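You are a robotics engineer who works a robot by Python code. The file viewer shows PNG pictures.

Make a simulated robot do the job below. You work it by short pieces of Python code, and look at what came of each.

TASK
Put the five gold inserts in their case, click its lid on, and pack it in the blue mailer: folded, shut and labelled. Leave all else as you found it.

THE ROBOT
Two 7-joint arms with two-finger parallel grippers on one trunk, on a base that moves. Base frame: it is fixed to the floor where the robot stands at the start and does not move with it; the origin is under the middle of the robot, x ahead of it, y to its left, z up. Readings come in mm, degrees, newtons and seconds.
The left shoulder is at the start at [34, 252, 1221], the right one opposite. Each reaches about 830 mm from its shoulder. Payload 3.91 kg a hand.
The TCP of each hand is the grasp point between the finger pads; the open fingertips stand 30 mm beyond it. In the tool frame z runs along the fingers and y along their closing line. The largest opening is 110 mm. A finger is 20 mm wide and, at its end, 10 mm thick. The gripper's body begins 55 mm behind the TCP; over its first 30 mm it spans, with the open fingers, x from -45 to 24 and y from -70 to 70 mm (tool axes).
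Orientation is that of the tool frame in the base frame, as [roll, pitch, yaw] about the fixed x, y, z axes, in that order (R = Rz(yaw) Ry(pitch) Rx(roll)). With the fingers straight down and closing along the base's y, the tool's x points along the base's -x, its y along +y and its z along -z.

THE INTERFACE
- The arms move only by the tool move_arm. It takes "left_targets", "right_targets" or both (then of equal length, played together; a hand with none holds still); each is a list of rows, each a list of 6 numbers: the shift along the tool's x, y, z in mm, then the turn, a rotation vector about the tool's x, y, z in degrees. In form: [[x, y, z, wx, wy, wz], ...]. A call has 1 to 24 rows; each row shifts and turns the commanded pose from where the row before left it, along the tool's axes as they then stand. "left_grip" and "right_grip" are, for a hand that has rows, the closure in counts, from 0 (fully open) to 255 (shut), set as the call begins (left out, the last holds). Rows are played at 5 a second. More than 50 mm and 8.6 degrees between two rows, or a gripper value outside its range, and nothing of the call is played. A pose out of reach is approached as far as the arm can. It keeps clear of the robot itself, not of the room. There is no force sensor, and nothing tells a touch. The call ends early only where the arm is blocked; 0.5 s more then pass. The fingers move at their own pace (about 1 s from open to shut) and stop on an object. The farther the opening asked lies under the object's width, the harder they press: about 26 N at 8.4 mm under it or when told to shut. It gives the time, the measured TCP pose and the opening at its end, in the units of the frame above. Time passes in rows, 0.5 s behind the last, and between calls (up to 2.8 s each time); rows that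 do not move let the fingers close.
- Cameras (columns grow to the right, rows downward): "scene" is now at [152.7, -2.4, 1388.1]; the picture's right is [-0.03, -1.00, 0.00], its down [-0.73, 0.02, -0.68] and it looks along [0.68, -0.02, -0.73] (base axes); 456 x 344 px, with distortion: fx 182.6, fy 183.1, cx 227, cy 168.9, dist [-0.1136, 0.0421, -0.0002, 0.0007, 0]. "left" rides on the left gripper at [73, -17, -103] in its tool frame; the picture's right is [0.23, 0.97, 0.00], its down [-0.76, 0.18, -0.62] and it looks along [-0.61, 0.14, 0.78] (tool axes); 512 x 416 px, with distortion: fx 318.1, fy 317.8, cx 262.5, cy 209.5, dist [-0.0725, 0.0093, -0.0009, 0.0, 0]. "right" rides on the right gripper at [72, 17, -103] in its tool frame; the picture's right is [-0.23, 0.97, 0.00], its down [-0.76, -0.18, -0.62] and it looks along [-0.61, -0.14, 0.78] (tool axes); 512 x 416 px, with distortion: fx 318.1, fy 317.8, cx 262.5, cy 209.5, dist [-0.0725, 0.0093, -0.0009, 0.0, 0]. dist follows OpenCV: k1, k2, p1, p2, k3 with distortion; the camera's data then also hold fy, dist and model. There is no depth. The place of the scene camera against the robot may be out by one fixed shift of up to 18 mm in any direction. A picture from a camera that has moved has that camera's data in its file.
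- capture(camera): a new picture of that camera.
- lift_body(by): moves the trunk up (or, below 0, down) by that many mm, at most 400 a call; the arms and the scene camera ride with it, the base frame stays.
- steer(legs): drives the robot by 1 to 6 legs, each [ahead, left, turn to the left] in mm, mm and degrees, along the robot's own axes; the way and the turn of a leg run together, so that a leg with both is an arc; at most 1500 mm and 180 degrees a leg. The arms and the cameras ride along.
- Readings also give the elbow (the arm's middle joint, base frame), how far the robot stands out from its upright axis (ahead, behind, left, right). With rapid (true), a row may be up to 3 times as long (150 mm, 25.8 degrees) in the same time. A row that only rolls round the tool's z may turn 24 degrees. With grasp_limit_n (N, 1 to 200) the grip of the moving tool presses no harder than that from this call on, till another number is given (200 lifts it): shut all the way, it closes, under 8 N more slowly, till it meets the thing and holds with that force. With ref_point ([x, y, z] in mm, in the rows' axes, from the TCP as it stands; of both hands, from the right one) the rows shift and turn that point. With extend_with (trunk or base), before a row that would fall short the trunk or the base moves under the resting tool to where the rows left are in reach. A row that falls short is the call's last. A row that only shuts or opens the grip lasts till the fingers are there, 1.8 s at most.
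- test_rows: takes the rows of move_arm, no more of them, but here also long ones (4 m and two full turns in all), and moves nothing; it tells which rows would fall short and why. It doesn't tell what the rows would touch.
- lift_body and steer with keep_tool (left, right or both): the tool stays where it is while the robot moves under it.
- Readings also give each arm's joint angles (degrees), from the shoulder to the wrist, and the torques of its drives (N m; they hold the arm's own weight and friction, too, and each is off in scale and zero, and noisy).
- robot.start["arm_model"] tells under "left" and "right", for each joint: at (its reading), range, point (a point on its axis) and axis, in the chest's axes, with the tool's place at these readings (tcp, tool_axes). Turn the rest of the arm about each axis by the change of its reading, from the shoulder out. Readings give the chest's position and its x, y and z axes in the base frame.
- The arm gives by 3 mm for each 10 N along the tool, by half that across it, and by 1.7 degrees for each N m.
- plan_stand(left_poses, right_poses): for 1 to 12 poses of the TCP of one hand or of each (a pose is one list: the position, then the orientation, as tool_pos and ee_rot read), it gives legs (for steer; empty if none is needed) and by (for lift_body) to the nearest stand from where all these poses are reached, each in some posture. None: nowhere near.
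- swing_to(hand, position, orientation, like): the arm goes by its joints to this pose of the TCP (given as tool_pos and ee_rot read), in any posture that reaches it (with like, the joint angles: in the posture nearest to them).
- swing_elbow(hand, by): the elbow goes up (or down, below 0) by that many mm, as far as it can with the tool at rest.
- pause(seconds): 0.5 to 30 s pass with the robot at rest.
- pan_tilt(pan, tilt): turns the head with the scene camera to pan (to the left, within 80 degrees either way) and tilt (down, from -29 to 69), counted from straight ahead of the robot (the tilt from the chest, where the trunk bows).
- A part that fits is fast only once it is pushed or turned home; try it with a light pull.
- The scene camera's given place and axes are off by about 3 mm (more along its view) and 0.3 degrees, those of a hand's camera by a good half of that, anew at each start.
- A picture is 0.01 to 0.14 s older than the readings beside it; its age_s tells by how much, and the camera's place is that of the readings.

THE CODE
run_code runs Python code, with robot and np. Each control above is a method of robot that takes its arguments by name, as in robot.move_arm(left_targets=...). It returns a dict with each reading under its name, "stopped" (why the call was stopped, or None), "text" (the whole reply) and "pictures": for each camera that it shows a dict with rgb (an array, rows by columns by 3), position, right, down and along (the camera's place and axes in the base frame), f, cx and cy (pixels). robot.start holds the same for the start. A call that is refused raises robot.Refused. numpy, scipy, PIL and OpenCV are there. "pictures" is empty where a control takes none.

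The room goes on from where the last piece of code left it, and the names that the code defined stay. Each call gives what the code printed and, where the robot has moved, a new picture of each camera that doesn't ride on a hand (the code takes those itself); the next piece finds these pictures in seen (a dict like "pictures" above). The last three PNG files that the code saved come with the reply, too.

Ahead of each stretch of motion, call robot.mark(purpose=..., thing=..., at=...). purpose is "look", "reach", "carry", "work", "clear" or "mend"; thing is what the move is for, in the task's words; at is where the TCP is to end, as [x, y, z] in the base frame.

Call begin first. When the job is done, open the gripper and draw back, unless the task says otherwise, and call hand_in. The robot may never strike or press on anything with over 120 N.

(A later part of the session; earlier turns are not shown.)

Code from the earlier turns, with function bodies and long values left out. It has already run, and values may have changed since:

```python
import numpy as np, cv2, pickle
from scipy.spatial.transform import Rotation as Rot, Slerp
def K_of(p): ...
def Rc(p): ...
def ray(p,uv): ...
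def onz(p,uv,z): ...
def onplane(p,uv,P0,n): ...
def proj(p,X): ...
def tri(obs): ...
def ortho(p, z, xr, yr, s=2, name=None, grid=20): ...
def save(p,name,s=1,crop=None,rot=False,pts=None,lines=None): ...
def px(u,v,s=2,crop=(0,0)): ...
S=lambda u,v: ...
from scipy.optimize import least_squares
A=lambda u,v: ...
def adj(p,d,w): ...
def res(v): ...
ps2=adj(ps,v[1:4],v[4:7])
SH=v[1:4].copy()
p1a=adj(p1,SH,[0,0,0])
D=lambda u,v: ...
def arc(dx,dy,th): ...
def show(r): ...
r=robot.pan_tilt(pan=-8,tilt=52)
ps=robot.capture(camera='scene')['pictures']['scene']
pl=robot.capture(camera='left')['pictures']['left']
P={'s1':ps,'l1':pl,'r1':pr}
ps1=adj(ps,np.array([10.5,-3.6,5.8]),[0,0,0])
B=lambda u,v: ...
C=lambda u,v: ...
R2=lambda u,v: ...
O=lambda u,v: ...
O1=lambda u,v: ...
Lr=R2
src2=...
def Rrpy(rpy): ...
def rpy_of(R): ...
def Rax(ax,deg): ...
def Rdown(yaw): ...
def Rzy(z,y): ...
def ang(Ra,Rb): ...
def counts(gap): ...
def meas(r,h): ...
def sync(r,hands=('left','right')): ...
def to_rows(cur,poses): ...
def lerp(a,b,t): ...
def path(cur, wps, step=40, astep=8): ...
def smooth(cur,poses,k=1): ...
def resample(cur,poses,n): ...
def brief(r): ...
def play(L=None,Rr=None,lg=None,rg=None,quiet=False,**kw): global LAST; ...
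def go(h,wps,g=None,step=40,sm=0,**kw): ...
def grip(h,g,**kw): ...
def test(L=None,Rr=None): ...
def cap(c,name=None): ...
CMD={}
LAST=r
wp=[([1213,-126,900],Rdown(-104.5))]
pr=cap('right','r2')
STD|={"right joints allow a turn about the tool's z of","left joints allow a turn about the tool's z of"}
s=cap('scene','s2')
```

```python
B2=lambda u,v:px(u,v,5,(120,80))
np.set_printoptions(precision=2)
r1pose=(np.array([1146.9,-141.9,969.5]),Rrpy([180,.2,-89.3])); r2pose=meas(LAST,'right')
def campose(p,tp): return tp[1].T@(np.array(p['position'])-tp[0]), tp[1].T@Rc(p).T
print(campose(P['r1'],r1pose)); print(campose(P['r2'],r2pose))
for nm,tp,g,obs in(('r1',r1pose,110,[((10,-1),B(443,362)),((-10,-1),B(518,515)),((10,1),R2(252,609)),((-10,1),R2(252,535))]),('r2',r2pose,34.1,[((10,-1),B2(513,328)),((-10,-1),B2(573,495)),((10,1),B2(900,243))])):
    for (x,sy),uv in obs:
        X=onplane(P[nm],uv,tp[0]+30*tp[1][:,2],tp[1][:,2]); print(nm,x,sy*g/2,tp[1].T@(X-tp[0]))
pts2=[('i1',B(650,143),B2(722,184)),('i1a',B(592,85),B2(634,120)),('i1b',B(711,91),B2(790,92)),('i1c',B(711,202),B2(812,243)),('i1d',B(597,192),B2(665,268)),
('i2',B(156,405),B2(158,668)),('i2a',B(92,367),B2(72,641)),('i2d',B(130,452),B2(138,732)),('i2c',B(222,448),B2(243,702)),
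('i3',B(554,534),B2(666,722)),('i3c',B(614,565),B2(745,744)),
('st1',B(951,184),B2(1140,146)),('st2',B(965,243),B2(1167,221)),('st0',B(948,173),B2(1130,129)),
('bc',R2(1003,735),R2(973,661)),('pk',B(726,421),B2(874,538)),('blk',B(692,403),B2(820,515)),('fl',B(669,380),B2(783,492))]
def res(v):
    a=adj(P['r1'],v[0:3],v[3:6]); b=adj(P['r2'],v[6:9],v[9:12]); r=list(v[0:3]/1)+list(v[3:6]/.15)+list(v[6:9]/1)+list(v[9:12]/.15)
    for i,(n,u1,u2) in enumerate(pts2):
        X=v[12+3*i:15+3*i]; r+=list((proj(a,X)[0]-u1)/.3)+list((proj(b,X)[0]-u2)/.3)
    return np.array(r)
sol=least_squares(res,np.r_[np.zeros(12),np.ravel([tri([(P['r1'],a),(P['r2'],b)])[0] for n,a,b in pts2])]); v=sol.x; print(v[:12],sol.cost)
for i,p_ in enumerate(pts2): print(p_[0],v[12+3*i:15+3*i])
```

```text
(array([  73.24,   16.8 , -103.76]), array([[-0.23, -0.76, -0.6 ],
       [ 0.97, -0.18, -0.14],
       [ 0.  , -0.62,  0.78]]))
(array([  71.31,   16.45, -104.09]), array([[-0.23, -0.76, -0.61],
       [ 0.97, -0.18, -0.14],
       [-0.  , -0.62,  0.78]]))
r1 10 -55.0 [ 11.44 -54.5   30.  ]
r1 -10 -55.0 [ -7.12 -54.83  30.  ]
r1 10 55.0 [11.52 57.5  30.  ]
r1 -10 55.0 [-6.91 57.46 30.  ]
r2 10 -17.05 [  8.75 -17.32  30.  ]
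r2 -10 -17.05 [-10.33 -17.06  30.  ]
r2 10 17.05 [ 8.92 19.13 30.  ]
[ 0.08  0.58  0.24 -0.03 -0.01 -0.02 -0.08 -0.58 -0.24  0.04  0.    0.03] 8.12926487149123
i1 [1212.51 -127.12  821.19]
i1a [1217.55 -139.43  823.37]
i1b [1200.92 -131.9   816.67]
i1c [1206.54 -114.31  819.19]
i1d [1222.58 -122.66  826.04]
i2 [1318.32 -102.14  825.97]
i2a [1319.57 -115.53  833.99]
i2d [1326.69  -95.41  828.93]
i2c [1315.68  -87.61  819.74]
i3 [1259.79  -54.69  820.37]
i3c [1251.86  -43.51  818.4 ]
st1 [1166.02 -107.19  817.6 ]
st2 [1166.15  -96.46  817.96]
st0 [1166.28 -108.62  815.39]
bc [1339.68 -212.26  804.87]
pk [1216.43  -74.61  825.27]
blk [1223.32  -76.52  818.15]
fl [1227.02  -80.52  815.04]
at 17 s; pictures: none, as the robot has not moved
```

```python
MOUNT={'right':np.array([71.6,15.5,-103.]),'left':np.array([73,-17,-103.])}
def _ax(r,d,a):
    U,S_,Vt=np.linalg.svd(np.array([r,d,a],float)); return U@Vt
MAX={'right':(campose(P['r1'],r1pose)[1].T+campose(P['r2'],r2pose)[1].T)/2}
MAX['right']=_ax(*MAX['right'])
MAX['left']=_ax(*(Rrpy([-180,.1,-89.3]).T@Rc(P['l1']).T).T)
def tcp_of(p,h):
    R=Rc(p).T@MAX[h]; return np.array(p['position'])-R@MOUNT[h],R
for n in('r1','r2'): t=tcp_of(P[n],'right'); print(t[0],rpy_of(t[1]))
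print(CMD['right'][0])
go('right',[([1212.5,-126,860],Rdown(-106))],step=20)
p=cap('right','r3'); t=tcp_of(p,'right'); print(t[0],rpy_of(t[1]),campose(p,meas(LAST,'right'))[0])
ortho(p,820,(1180,1345),(-145,-35),8,'a.png',grid=10)
ortho(P['r2'],820,(1180,1345),(-145,-35),8,'b.png',grid=10)
```

```text
[1145.63 -143.81  970.07] [-179.99    0.06  -89.29]
[1211.81 -127.03  901.56] [-179.81   -0.16 -104.51]
[1213. -126.  900.]
t=17.8 stop=None
 l [ 711.2   -0.1 1024. ] [-180.     0.1  -89.3] gap 109.8  err [0.1 0.  0. ] 0.0deg q=[ 131   22 -134   79  122  -64   40] tq=[20.13 -2.69  5.07 -2.93  0.01  0.06 -0.06]
 r [1213.2 -127.7  862.3] [-179.9   -0.4 -105.9] gap 34.1  err [ 0.7 -1.7  2.3] 0.4deg q=[  58   52  -56  105 -118   91 -119] tq=[12.1   6.81  7.68  2.86 -0.01 -0.06  0.02]
[1213.47 -127.56  861.59] [-179.8    -0.37 -105.79] [  71.47   15.33 -102.23]
at 18 s; pictures: scene, a.png, b.png
```

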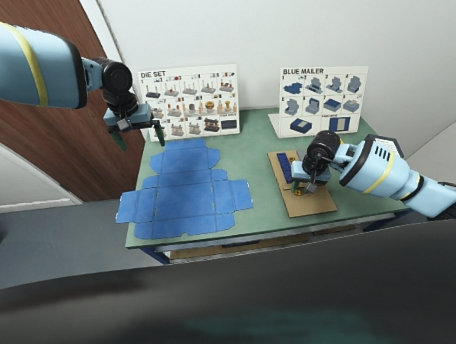

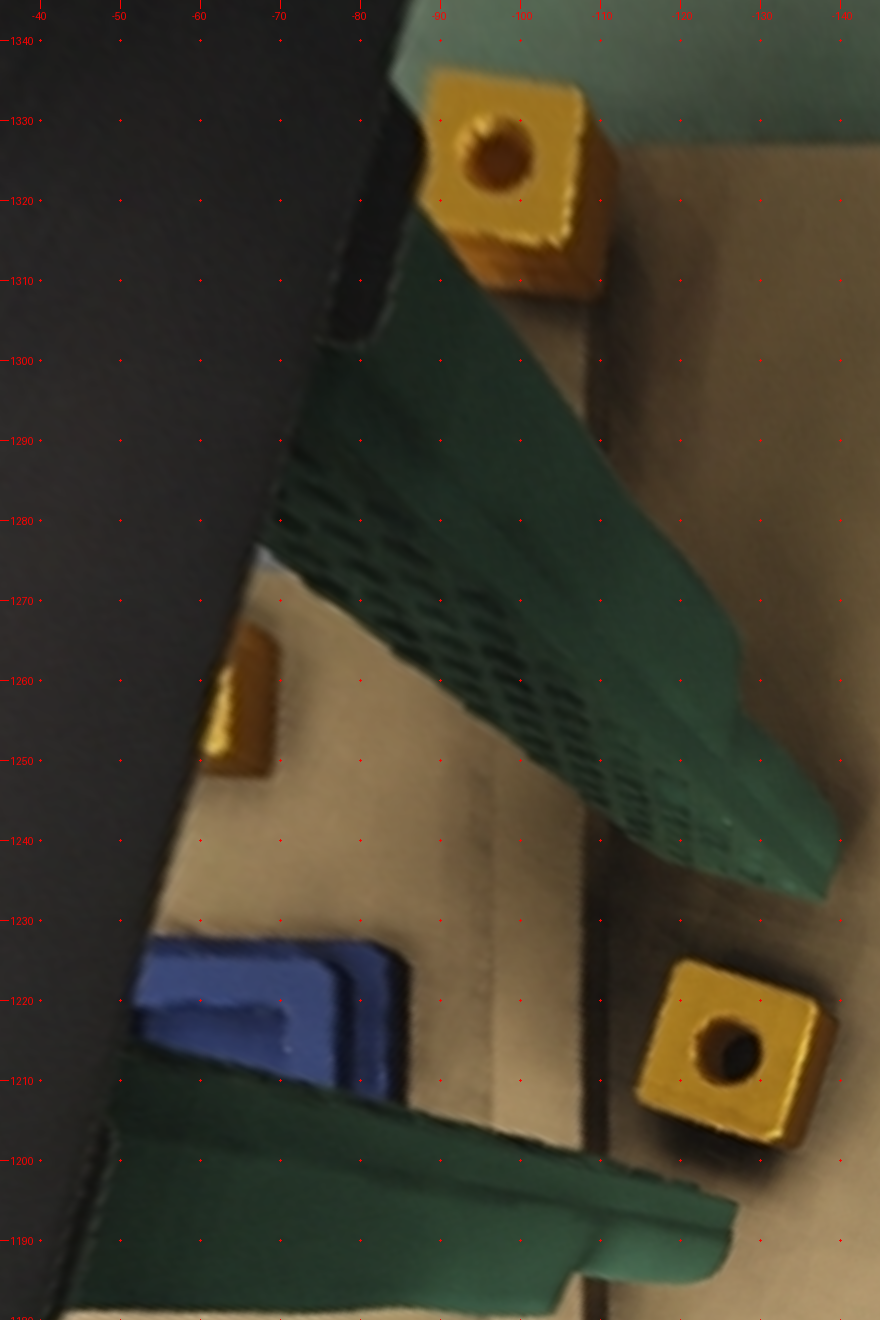

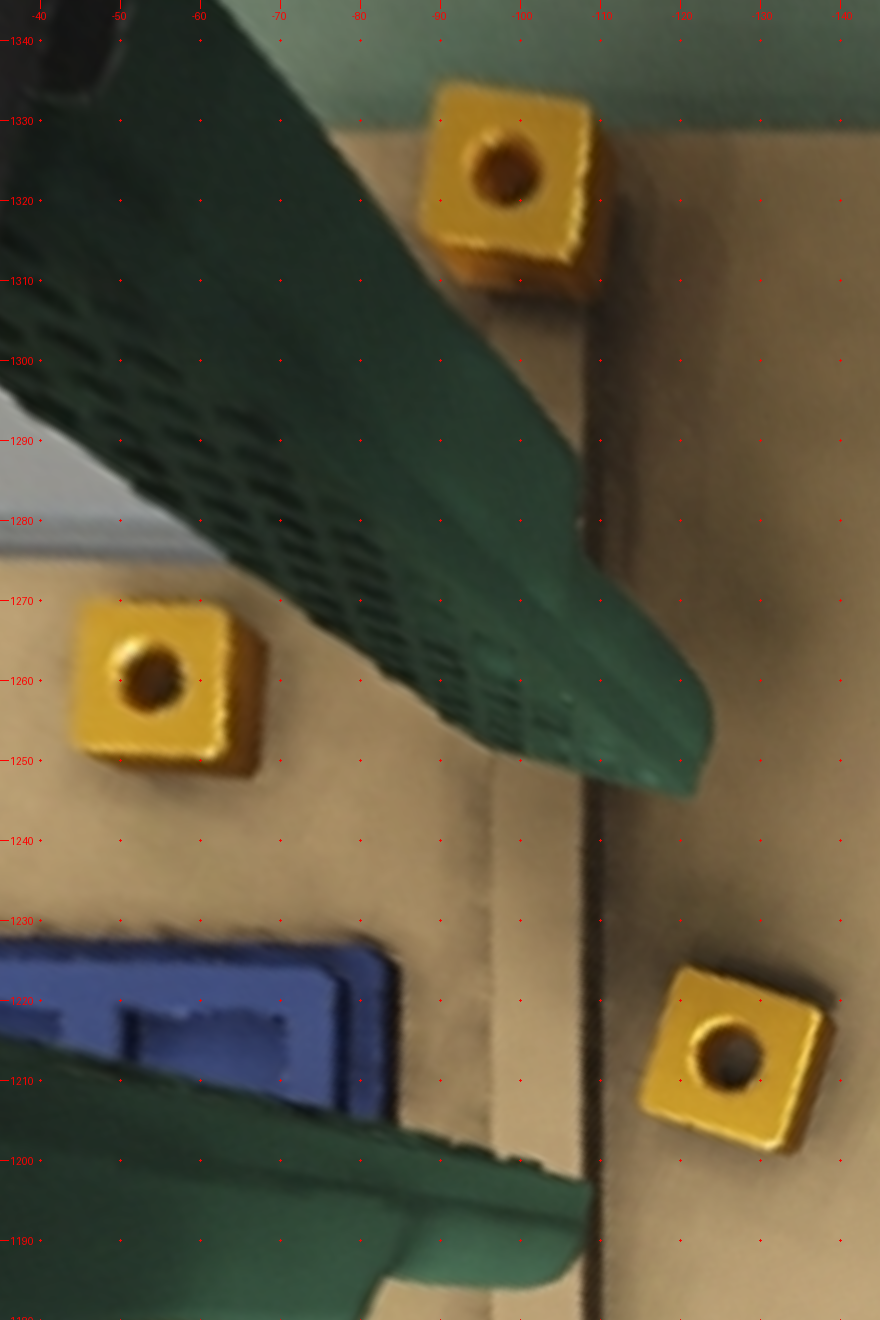

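```python
robot.mark(purpose='reach',thing='gold insert',at=[1213,-126,844])
go('right',[([1212.5,-124.5,843],Rdown(-107.5))],g=26,step=7)
p=cap('right','r4'); print(tcp_of(p,'right')[0])
grip('right',0)
p=cap('right','r5'); t=tcp_of(p,'right'); print(t[0]); save(p,'a.png',4,(130,60,400,290),rot=True)
robot.mark(purpose='carry',thing='gold insert',at=[1209,-60,862])
go('right',[([1212.5,-122,864],Rdown(-106),12),([1208,-59,866],Rdown(-91.1),20)],sm=1)
p=cap('right','r6'); t=tcp_of(p,'right'); print(t[0],rpy_of(t[1])); save(p,'b.png',4,(130,60,400,290),rot=True)
ortho(p,819,(1170,1280),(-100,20),8,'c.png',grid=10)
```

```text
t=18.7 stop=None
 l [ 711.2   -0.2 1023.9] [-180.     0.1  -89.3] gap 109.8  err [ 0.1 -0.1 -0.1] 0.0deg q=[ 131   22 -134   79  122  -64   40] tq=[20.87 -2.24  4.46 -3.05 -0.02  0.03 -0.19]
 r [1212.6 -126.3  843.2] [-179.8   -0.4 -107.4] gap 26.0  err [ 0.1 -1.8  0.2] 0.5deg q=[  57   51  -57  103 -120   89 -118] tq=[12.48  6.57  7.71  2.91  0.   -0.08 -0.07]
[1212.4  -125.77  843.95]
t=19.3 stop=None
 l [ 711.1   -0.1 1023.9] [-180.     0.1  -89.3] gap 109.8  err [ 0.   0.  -0.1] 0.0deg q=[ 131   22 -134   79  122  -64   40] tq=[19.85 -2.07  6.1  -2.96 -0.15  0.16 -0.21]
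 r [1212.3 -126.3  843.5] [ 180.    -0.1 -107.5] gap 17.9  err [-0.2 -1.8  0.5] 0.1deg q=[  57   51  -57  103 -120   88 -118] tq=[12.65  6.41  7.58  2.52  0.13  0.12 -0.08]
[1210.86 -125.17  845.74]
t=21.0 stop=None
 l [ 711.1   -0.1 1024. ] [-180.     0.1  -89.3] gap 109.8  err [0. 0. 0.] 0.0deg q=[ 131   22 -134   79  122  -64   40] tq=[20.15 -1.6   4.78 -4.16  0.   -0.04 -0.1 ]
 r [1208.   -59.   866.6] [-180.    0.  -91.] gap 18.0  err [0.  0.  0.6] 0.1deg q=[  66   44  -59   90 -118   90 -141] tq=[14.85  5.65  8.1   2.81 -0.02 -0.08  0.01]
[1207.07  -60.2   867.48] [-179.96    0.14  -90.88]
at 21 s; pictures: scene, a.png, b.png, c.png
```

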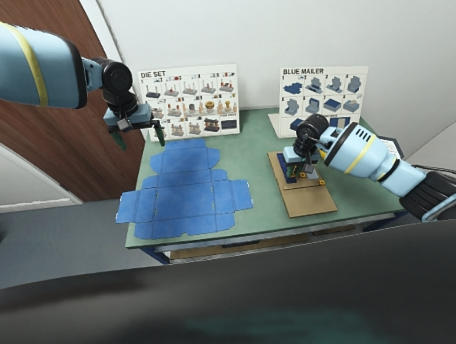

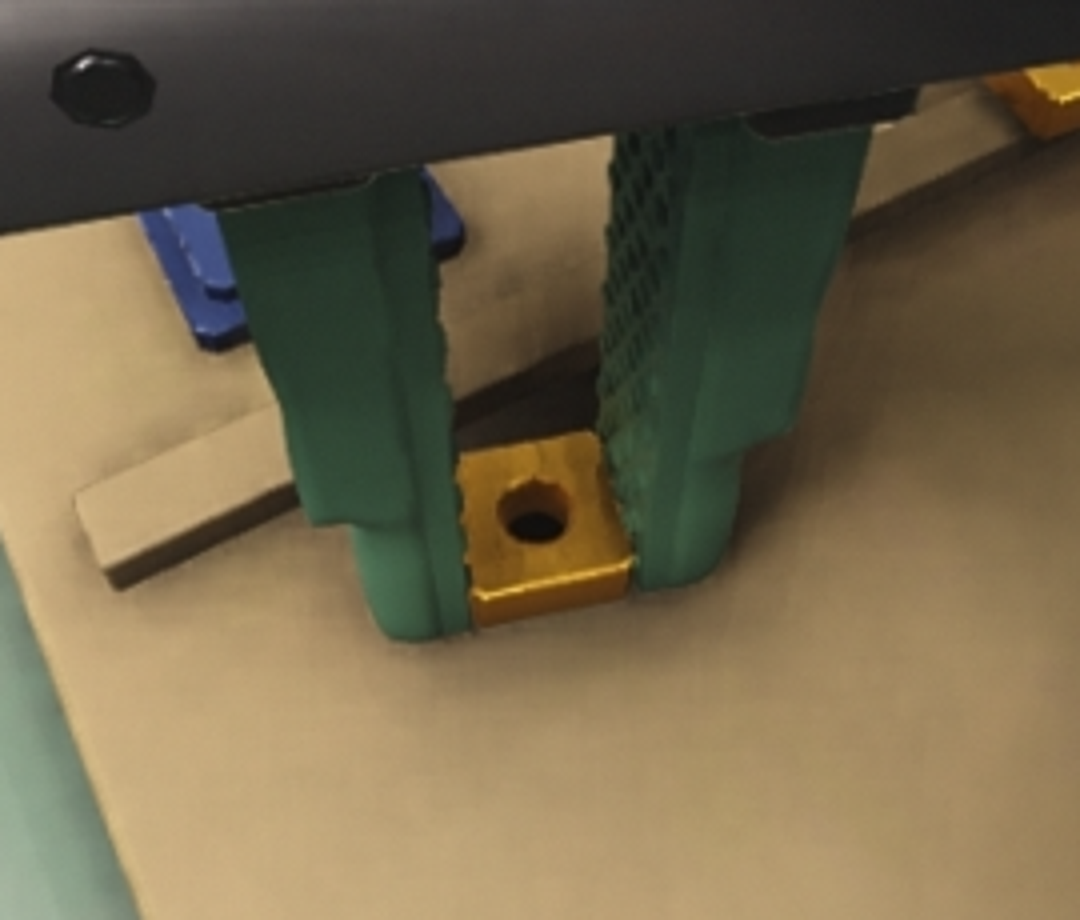

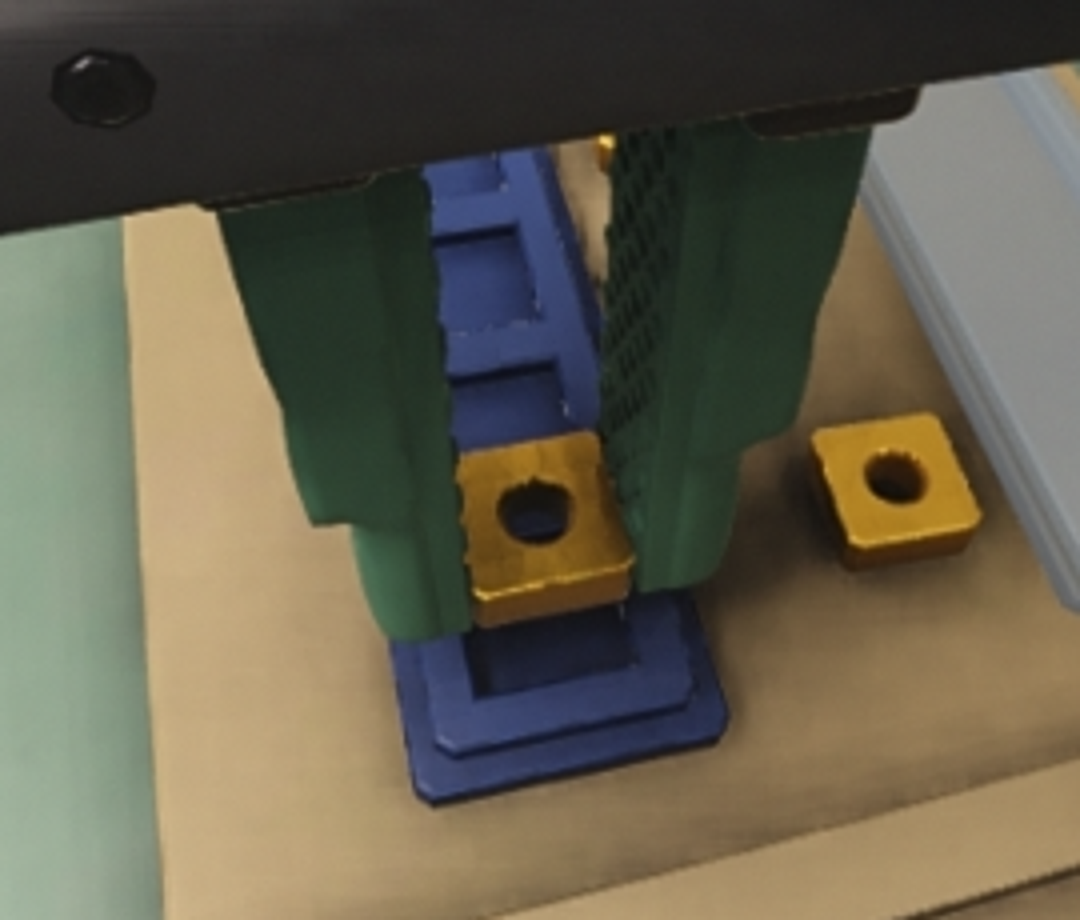

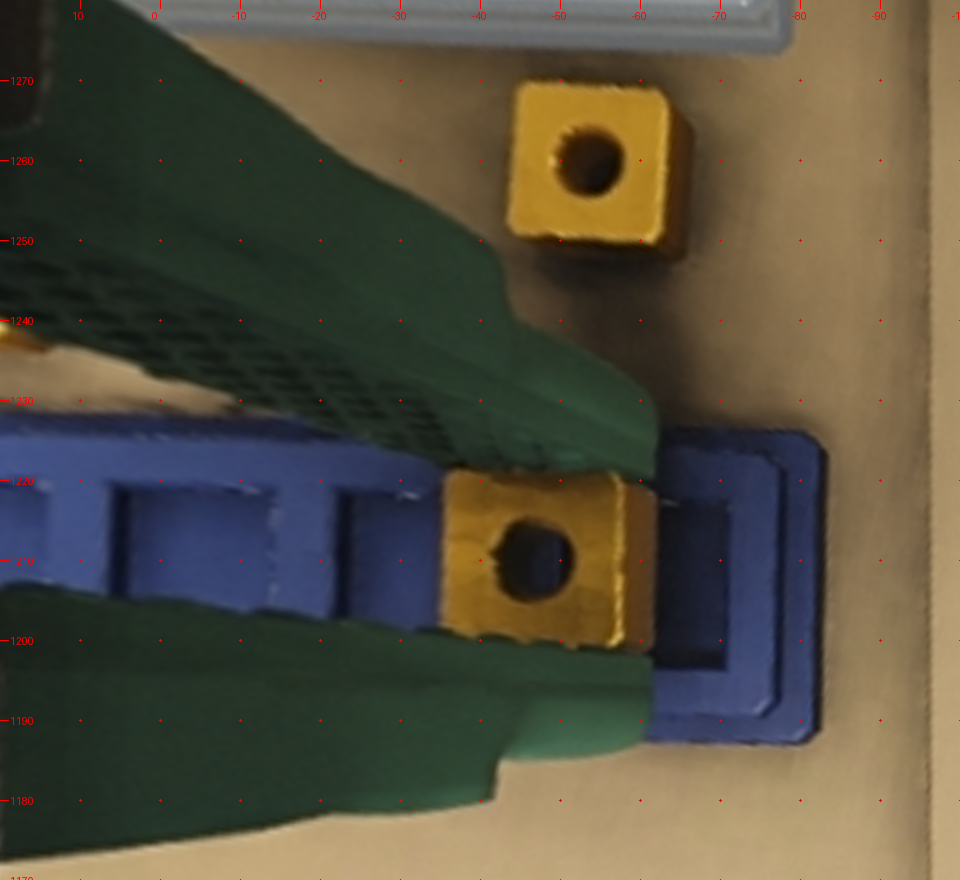

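```python
def relortho(p,dz,name,h='right',half=35,s=12,off=(0,0)):
    t=tcp_of(p,h)[0]; c=np.round(t[:2]+np.array(off)); 
    return ortho(p,t[2]-dz,(c[0]-half,c[0]+half),(c[1]-half,c[1]+half),s,name,grid=5)
go('right',[([1207.7,-59.2,852.5],Rdown(-91.1))],step=7)
p=cap('right','r7'); t=tcp_of(p,'right'); print(t[0],rpy_of(t[1])); save(p,'a.png',7,(190,70,340,210),rot=True)
relortho(p,33,'b.png')
```

```text
t=21.9 stop=None
 l [ 711.1   -0.1 1023.9] [-180.     0.1  -89.3] gap 109.8  err [ 0.   0.  -0.1] 0.0deg q=[ 131   22 -134   79  122  -64   40] tq=[20.11 -2.32  5.17 -3.4   0.07  0.07 -0.06]
 r [1208.8  -59.   852.8] [-179.9    0.1  -91.1] gap 18.0  err [1.1 0.2 0.3] 0.1deg q=[  65   44  -60   88 -118   89 -141] tq=[14.9   5.78  7.69  2.51  0.   -0.09 -0.08]
[1207.73  -59.89  853.63] [-179.99    0.18  -91.12]
at 22 s; pictures: scene, a.png, b.png
```

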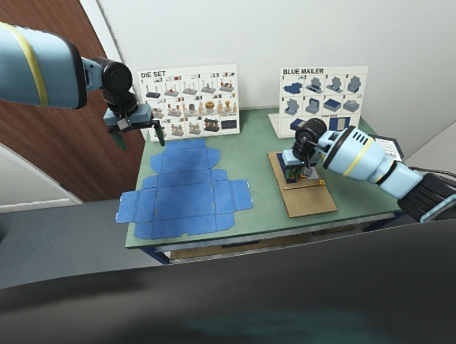

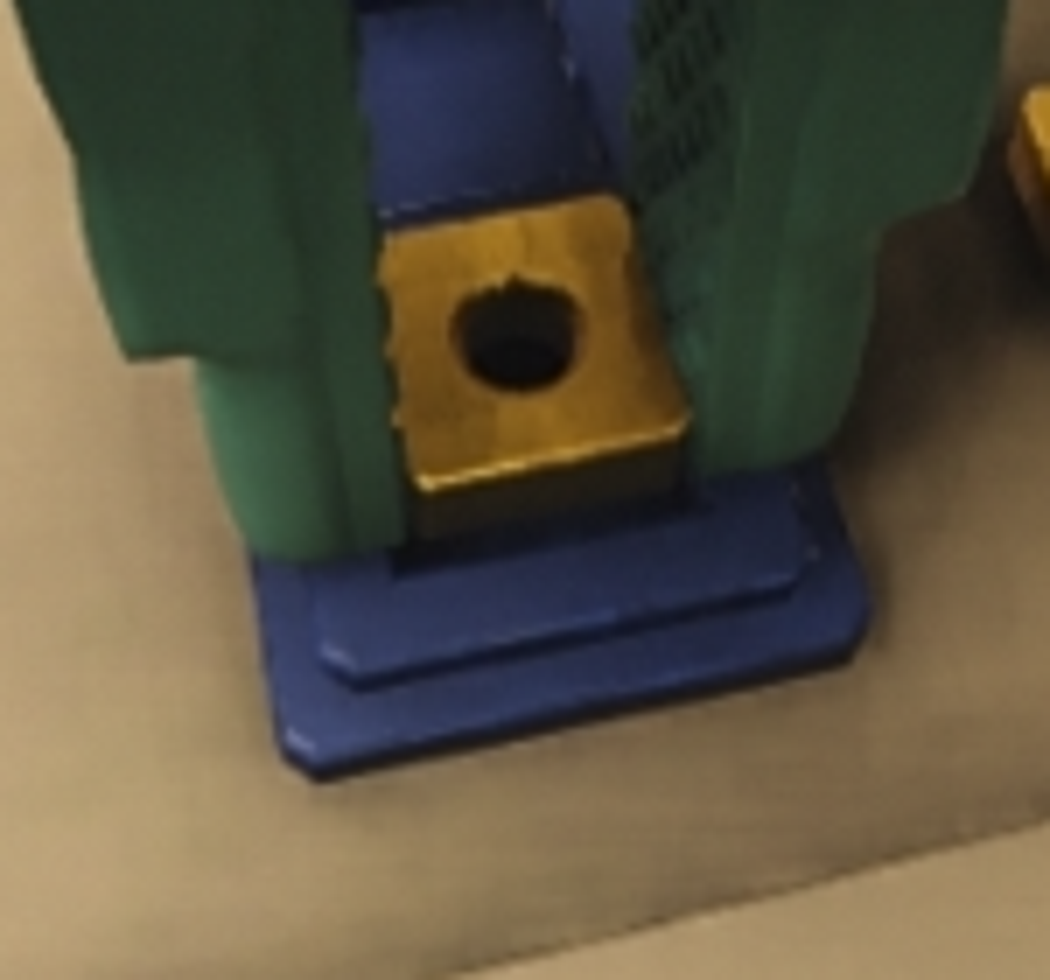

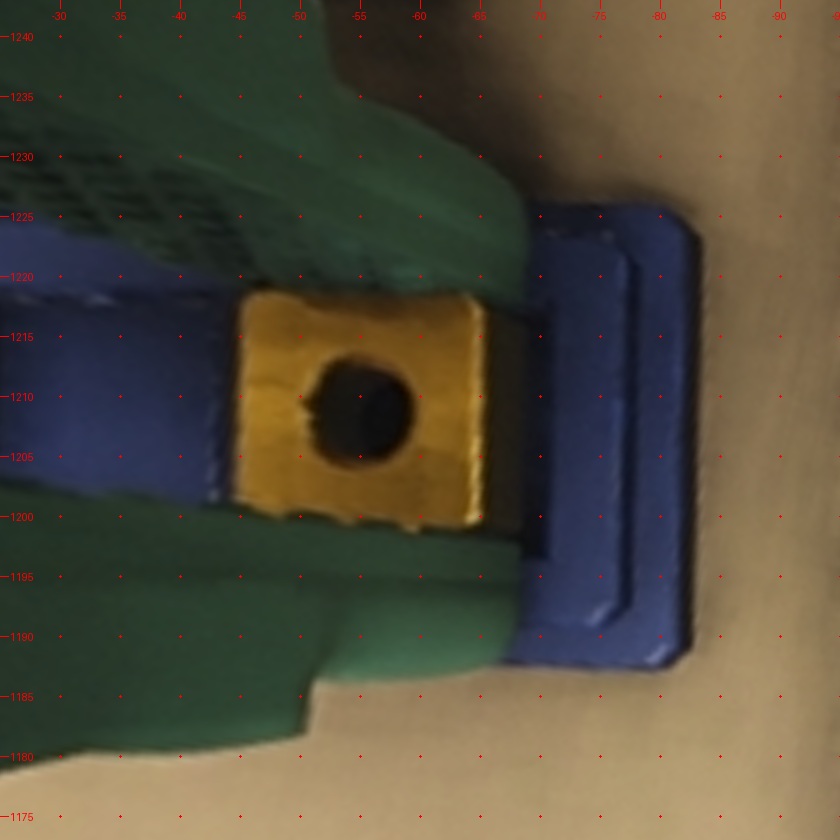

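```python
go('right',[([1207.2,-59.6,848.3],Rdown(-91.1))],step=3)
p=cap('right','r8'); relortho(p,29,'a.png')
robot.mark(purpose='clear',thing='gold insert',at=[1207,-60,849])
grip('right',27)
p=cap('right','r9'); relortho(p,29,'b.png'); save(p,'c.png',7,(190,70,340,210),rot=True)
```

```text
t=22.5 stop=None
 l [ 711.    -0.6 1024.2] [-180.     0.1  -89.3] gap 109.8  err [-0.1 -0.5  0.2] 0.0deg q=[ 131   22 -134   79  122  -64   40] tq=[19.44 -3.07  5.45 -3.47  0.    0.06 -0.15]
 r [1208.3  -59.2  850.8] [180.    0.  -91.1] gap 18.0  err [1.1 0.4 2.5] 0.0deg q=[  65   44  -60   88 -118   89 -141] tq=[12.1   3.1   5.98  1.74 -0.03 -0.68 -0.05]
t=23.1 stop=None
 l [ 710.8   -0.6 1023.6] [-180.     0.1  -89.3] gap 109.8  err [-0.3 -0.5 -0.4] 0.0deg q=[ 131   22 -134   79  122  -64   40] tq=[20.69 -2.22  5.01 -3.7   0.    0.04 -0.16]
 r [1207.9  -59.4  850.7] [-179.9    0.1  -91.1] gap 27.9  err [0.7 0.2 2.4] 0.1deg q=[  65   44  -60   88 -118   89 -141] tq=[12.73  4.29  5.71  1.26  0.   -0.22 -0.08]
at 23 s; pictures: scene, a.png, b.png, c.png
```

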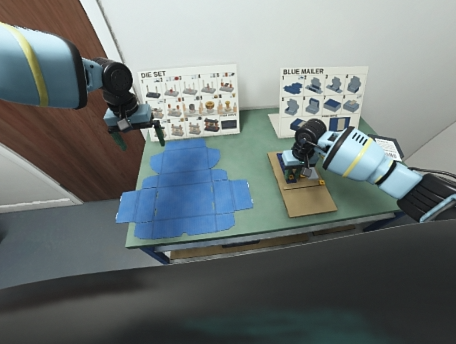

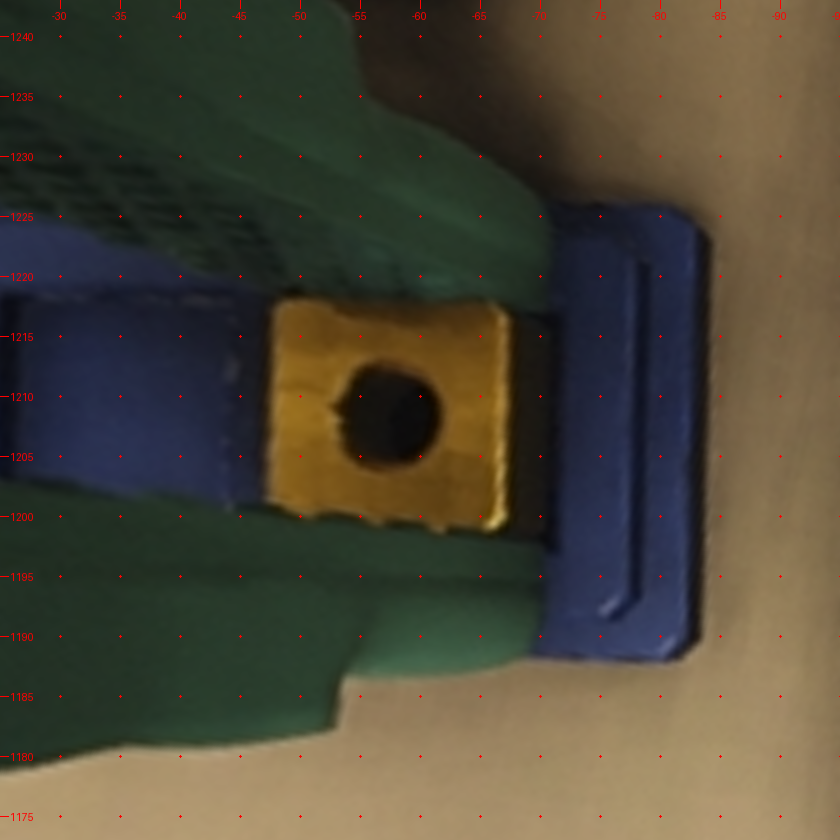

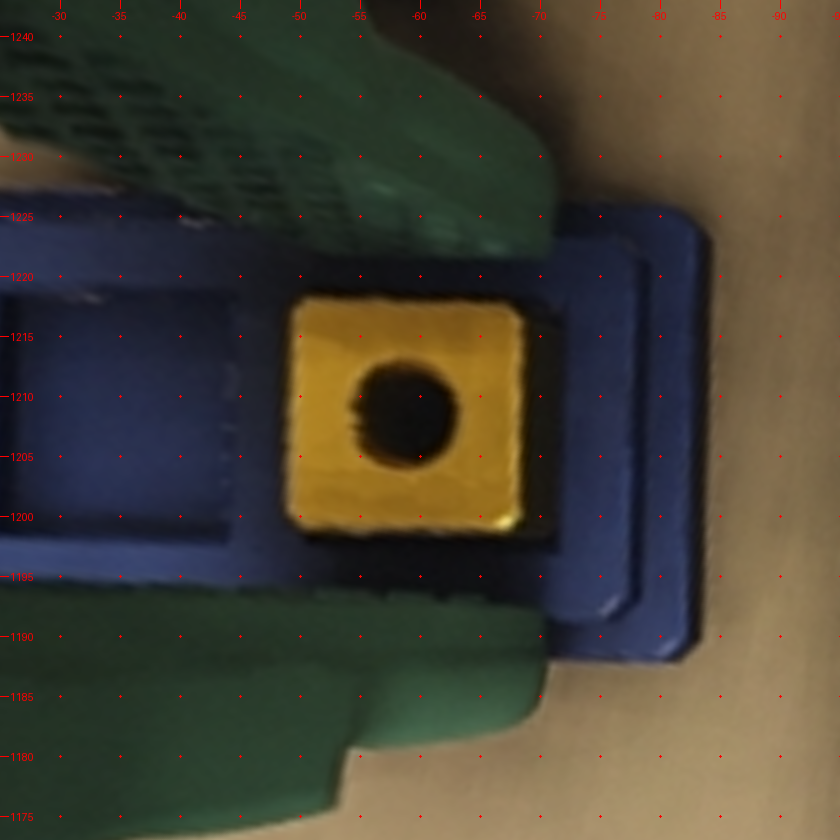

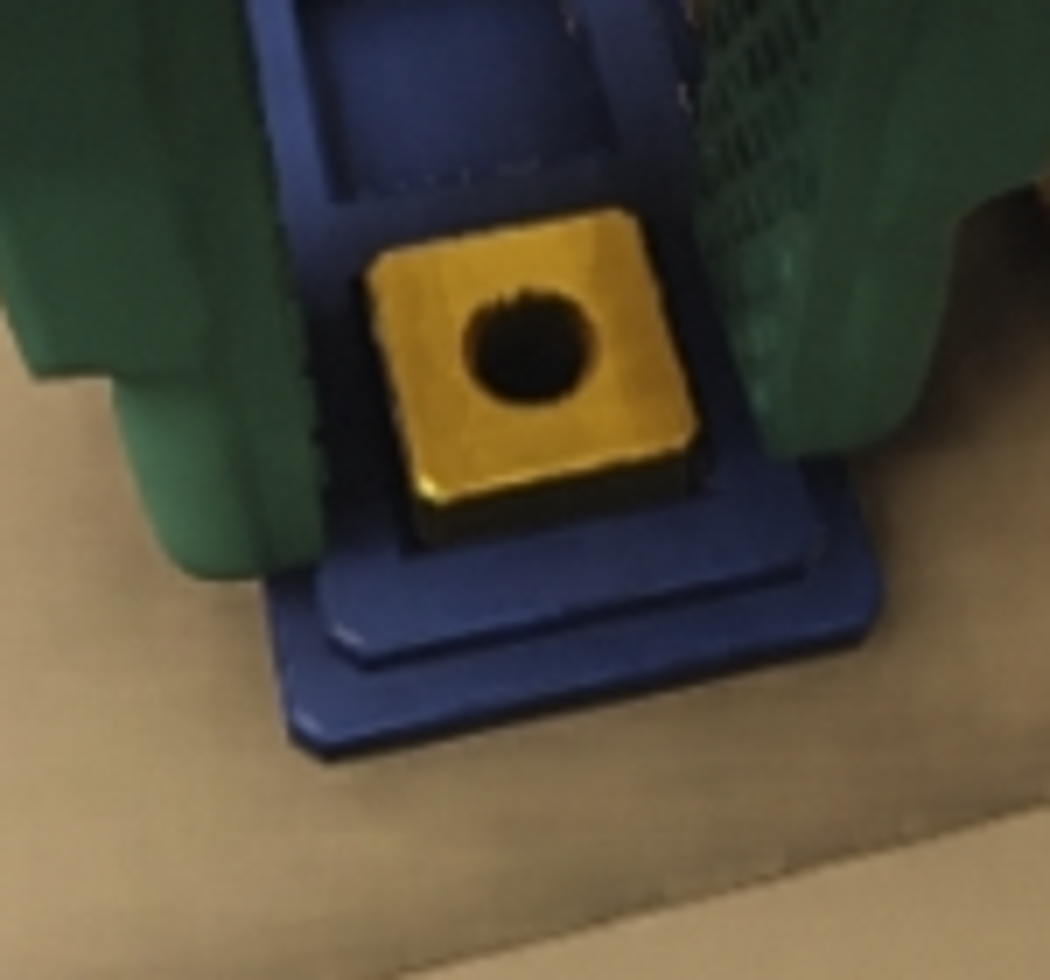

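```python
robot.mark(purpose='reach',thing='gold insert',at=[1260,-54,862])
go('right',[([1209,-59.5,866],Rdown(-93),10),([1260,-53.8,864],Rdown(-181.5),20,8.4)],g=28)
p=cap('right','r10'); t=tcp_of(p,'right'); print(t[0],rpy_of(t[1])); relortho(p,864.5-820.2,'a.png')
ortho(p,820.2,(1190,1345),(-125,90),5,'b.png',grid=10)
```

```text
t=26.1 stop=None
 l [ 711.1   -0.1 1024. ] [-180.     0.1  -89.3] gap 109.8  err [0. 0. 0.] 0.0deg q=[ 130   22 -134   78  122  -64   40] tq=[19.92 -2.24  6.   -3.57 -0.06  0.12 -0.24]
 r [1259.8  -53.   863.7] [-179.7    0.   178.4] gap 27.5  err [-0.2  0.8 -0.3] 0.3deg q=[  59   44  -46   85 -122   94  -61] tq=[14.45  6.34  7.62  3.41 -0.01  0.07 -0.03]
[1260.48  -52.93  863.7 ] [-179.63    0.15  178.35]
at 26 s; pictures: scene, a.png, b.png
```

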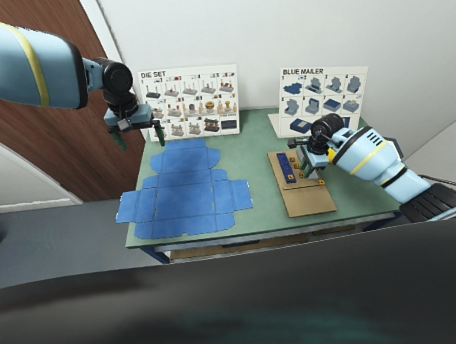

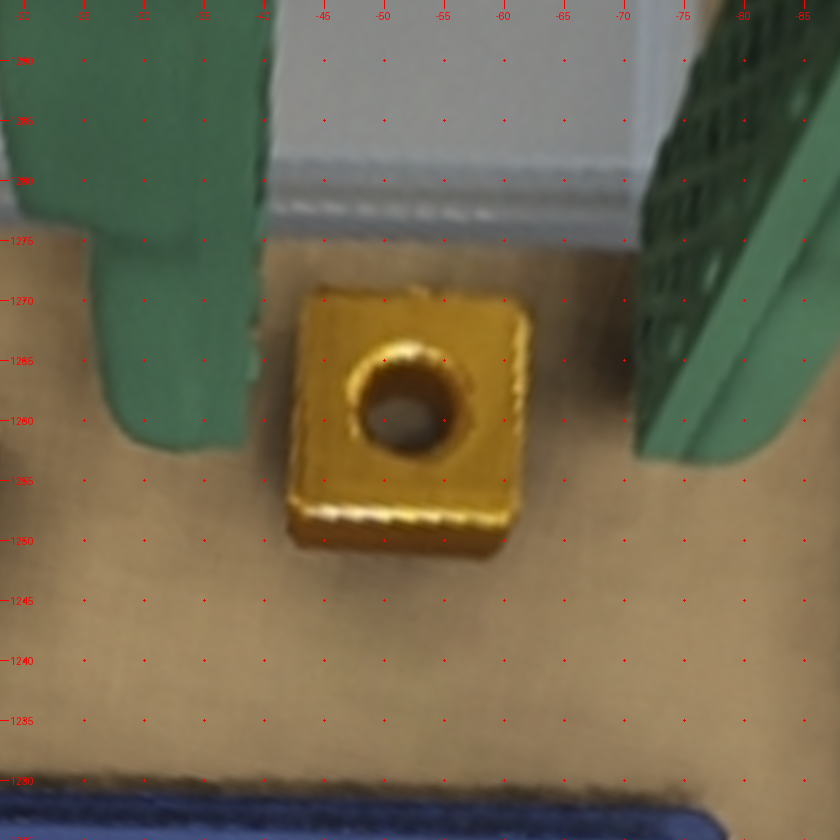

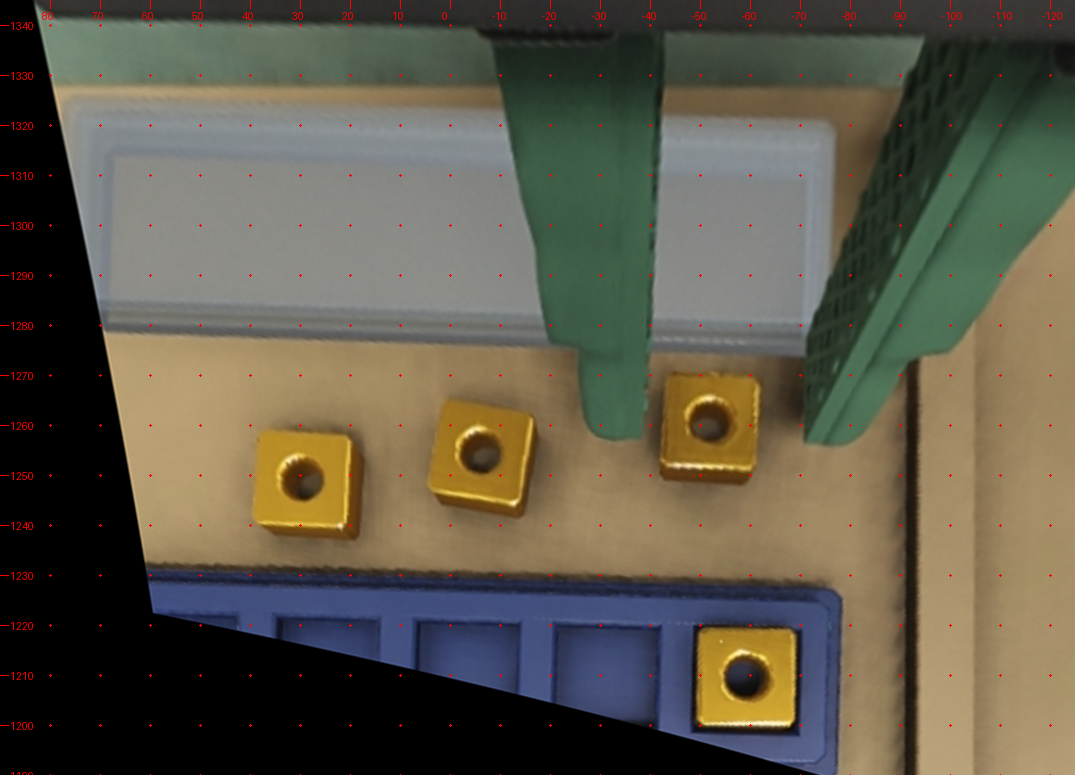

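```python
robot.mark(purpose='reach',thing='gold insert',at=[1260,-53,846])
go('right',[([1260.4,-53.4,846],Rdown(-182.5))],step=9,quiet=True)
grip('right',0)
robot.mark(purpose='carry',thing='gold insert',at=[1209,-4,851])
go('right',[([1258,-51,864],Rdown(-182),10),([1211,-6,866],Rdown(-181.5),22),([1208.5,-3.8,857],Rdown(-181.4),6)],sm=1)
p=cap('right','r11'); t=tcp_of(p,'right'); print(t[0],rpy_of(t[1])); relortho(p,857.3-820.5,'a.png'); relortho(p,33.7,'b.png')
```

```text
t=27.5 stop=None
 l [ 711.    -0.1 1024. ] [-180.     0.1  -89.3] gap 109.8  err [-0.1  0.   0. ] 0.0deg q=[ 130   22 -134   78  122  -64   40] tq=[20.32 -1.96  5.19 -3.27 -0.07  0.08 -0.18]
 r [1261.1  -53.1  845. ] [-179.7    0.1  177.3] gap 17.6  err [ 0.7  0.3 -1. ] 0.4deg q=[  58   44  -46   83 -123   92  -61] tq=[14.49  6.75  7.11  2.97  0.03  0.06 -0.05]
t=29.3 stop=None
 l [ 711.2   -0.1 1024. ] [-180.     0.1  -89.3] gap 109.8  err [0.1 0.  0. ] 0.0deg q=[ 130   22 -134   79  122  -64   40] tq=[20.24 -1.17  5.76 -2.92 -0.01  0.05 -0.1 ]
 r [1208.1   -4.7  855.6] [179.9   0.  178.2] gap 17.6  err [-0.4 -0.9 -1.4] 0.4deg q=[  65   33  -48   73 -127   93  -62] tq=[17.03  4.18  6.74  3.58  0.01 -0.04  0.  ]
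[1207.35   -3.42  856.04] [179.95  -0.03 178.3 ]
at 29 s; pictures: scene, a.png, b.png
```

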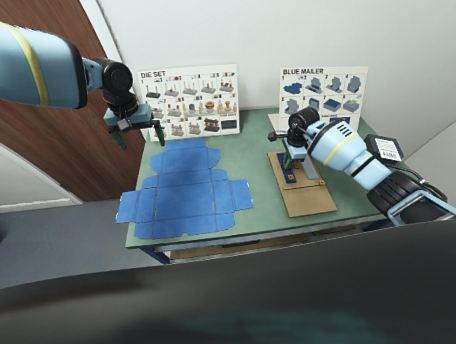

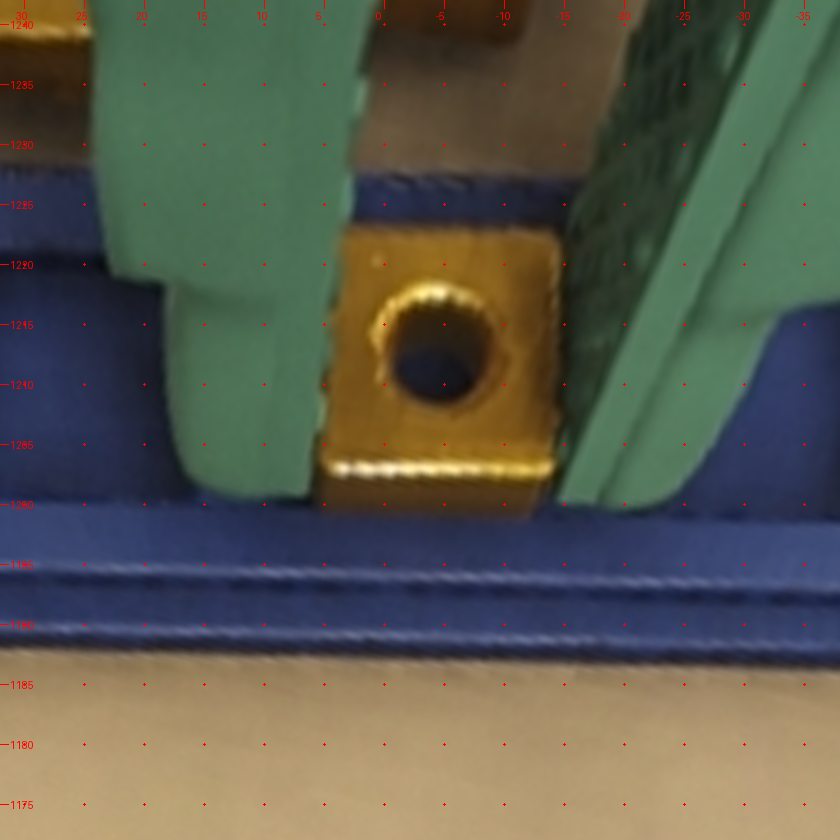

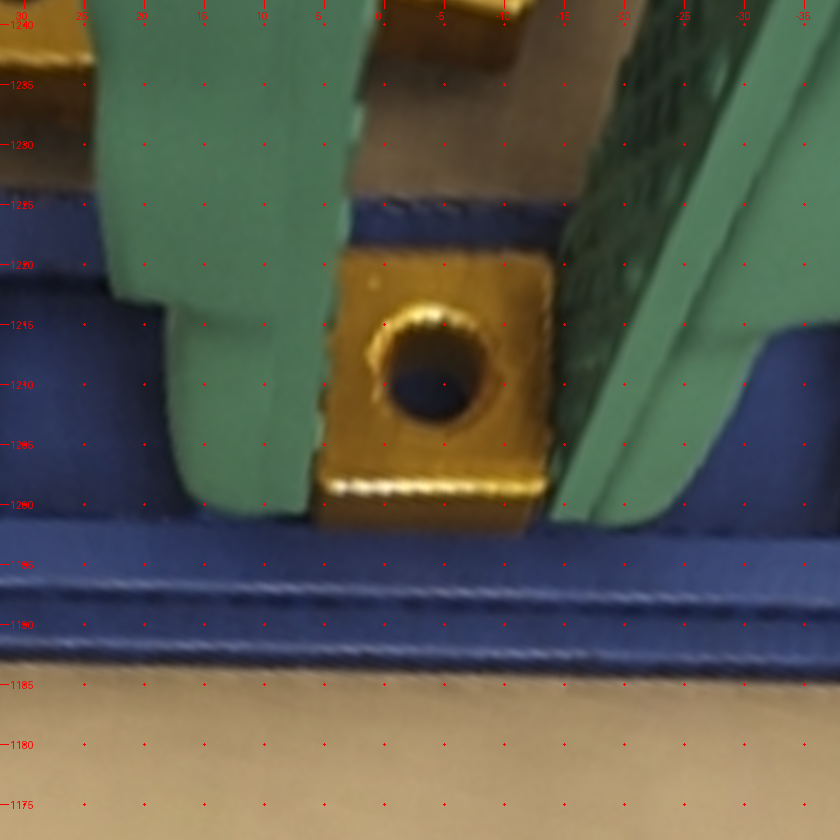

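```python
ortho(p,820.5,(1175,1250),(-85,80),7,'a.png',grid=5)
print(tcp_of(p,'right')[0])
```

```text
[1207.35   -3.42  856.04]
at 29 s; pictures: a.png
```

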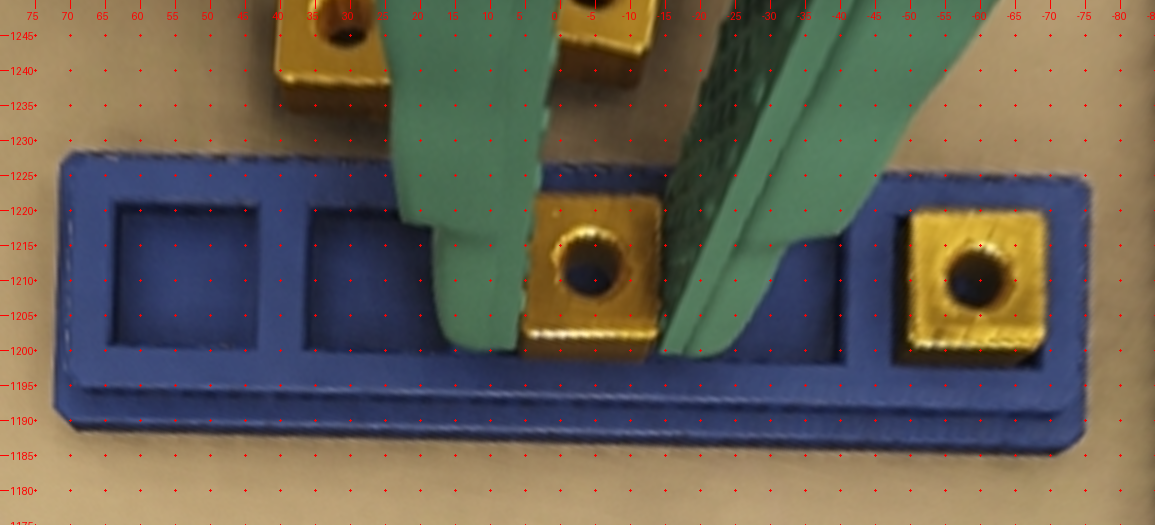

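```python
go('right',[([1210.7,-3.1,855.5],Rdown(-181.2)),([1210.7,-3.1,852],Rdown(-181.2))],step=4)
p=cap('right','r12'); t=tcp_of(p,'right'); print(t[0],rpy_of(t[1])); ortho(p,t[0][2]-30.5,(1175,1250),(-85,80),7,'a.png',grid=5); save(p,'b.png',7,(190,70,340,210),rot=True)
```

```text
t=30.0 stop=None
 l [ 711.1   -0.2 1024.1] [-180.     0.1  -89.3] gap 109.8  err [ 0.  -0.1  0.1] 0.0deg q=[ 130   22 -134   79  122  -64   40] tq=[19.67 -1.8   4.85 -3.73  0.11  0.09 -0.24]
 r [1211.    -2.7  850.6] [-179.6    0.   178.8] gap 17.6  err [ 0.3  0.4 -1.4] 0.4deg q=[  66   33  -49   71 -126   93  -63] tq=[17.46  3.69  6.33  3.16 -0.13 -0.35 -0.08]
[1210.7    -2.18  852.34] [-179.51   -0.07  178.78]
at 30 s; pictures: scene, a.png, b.png
```

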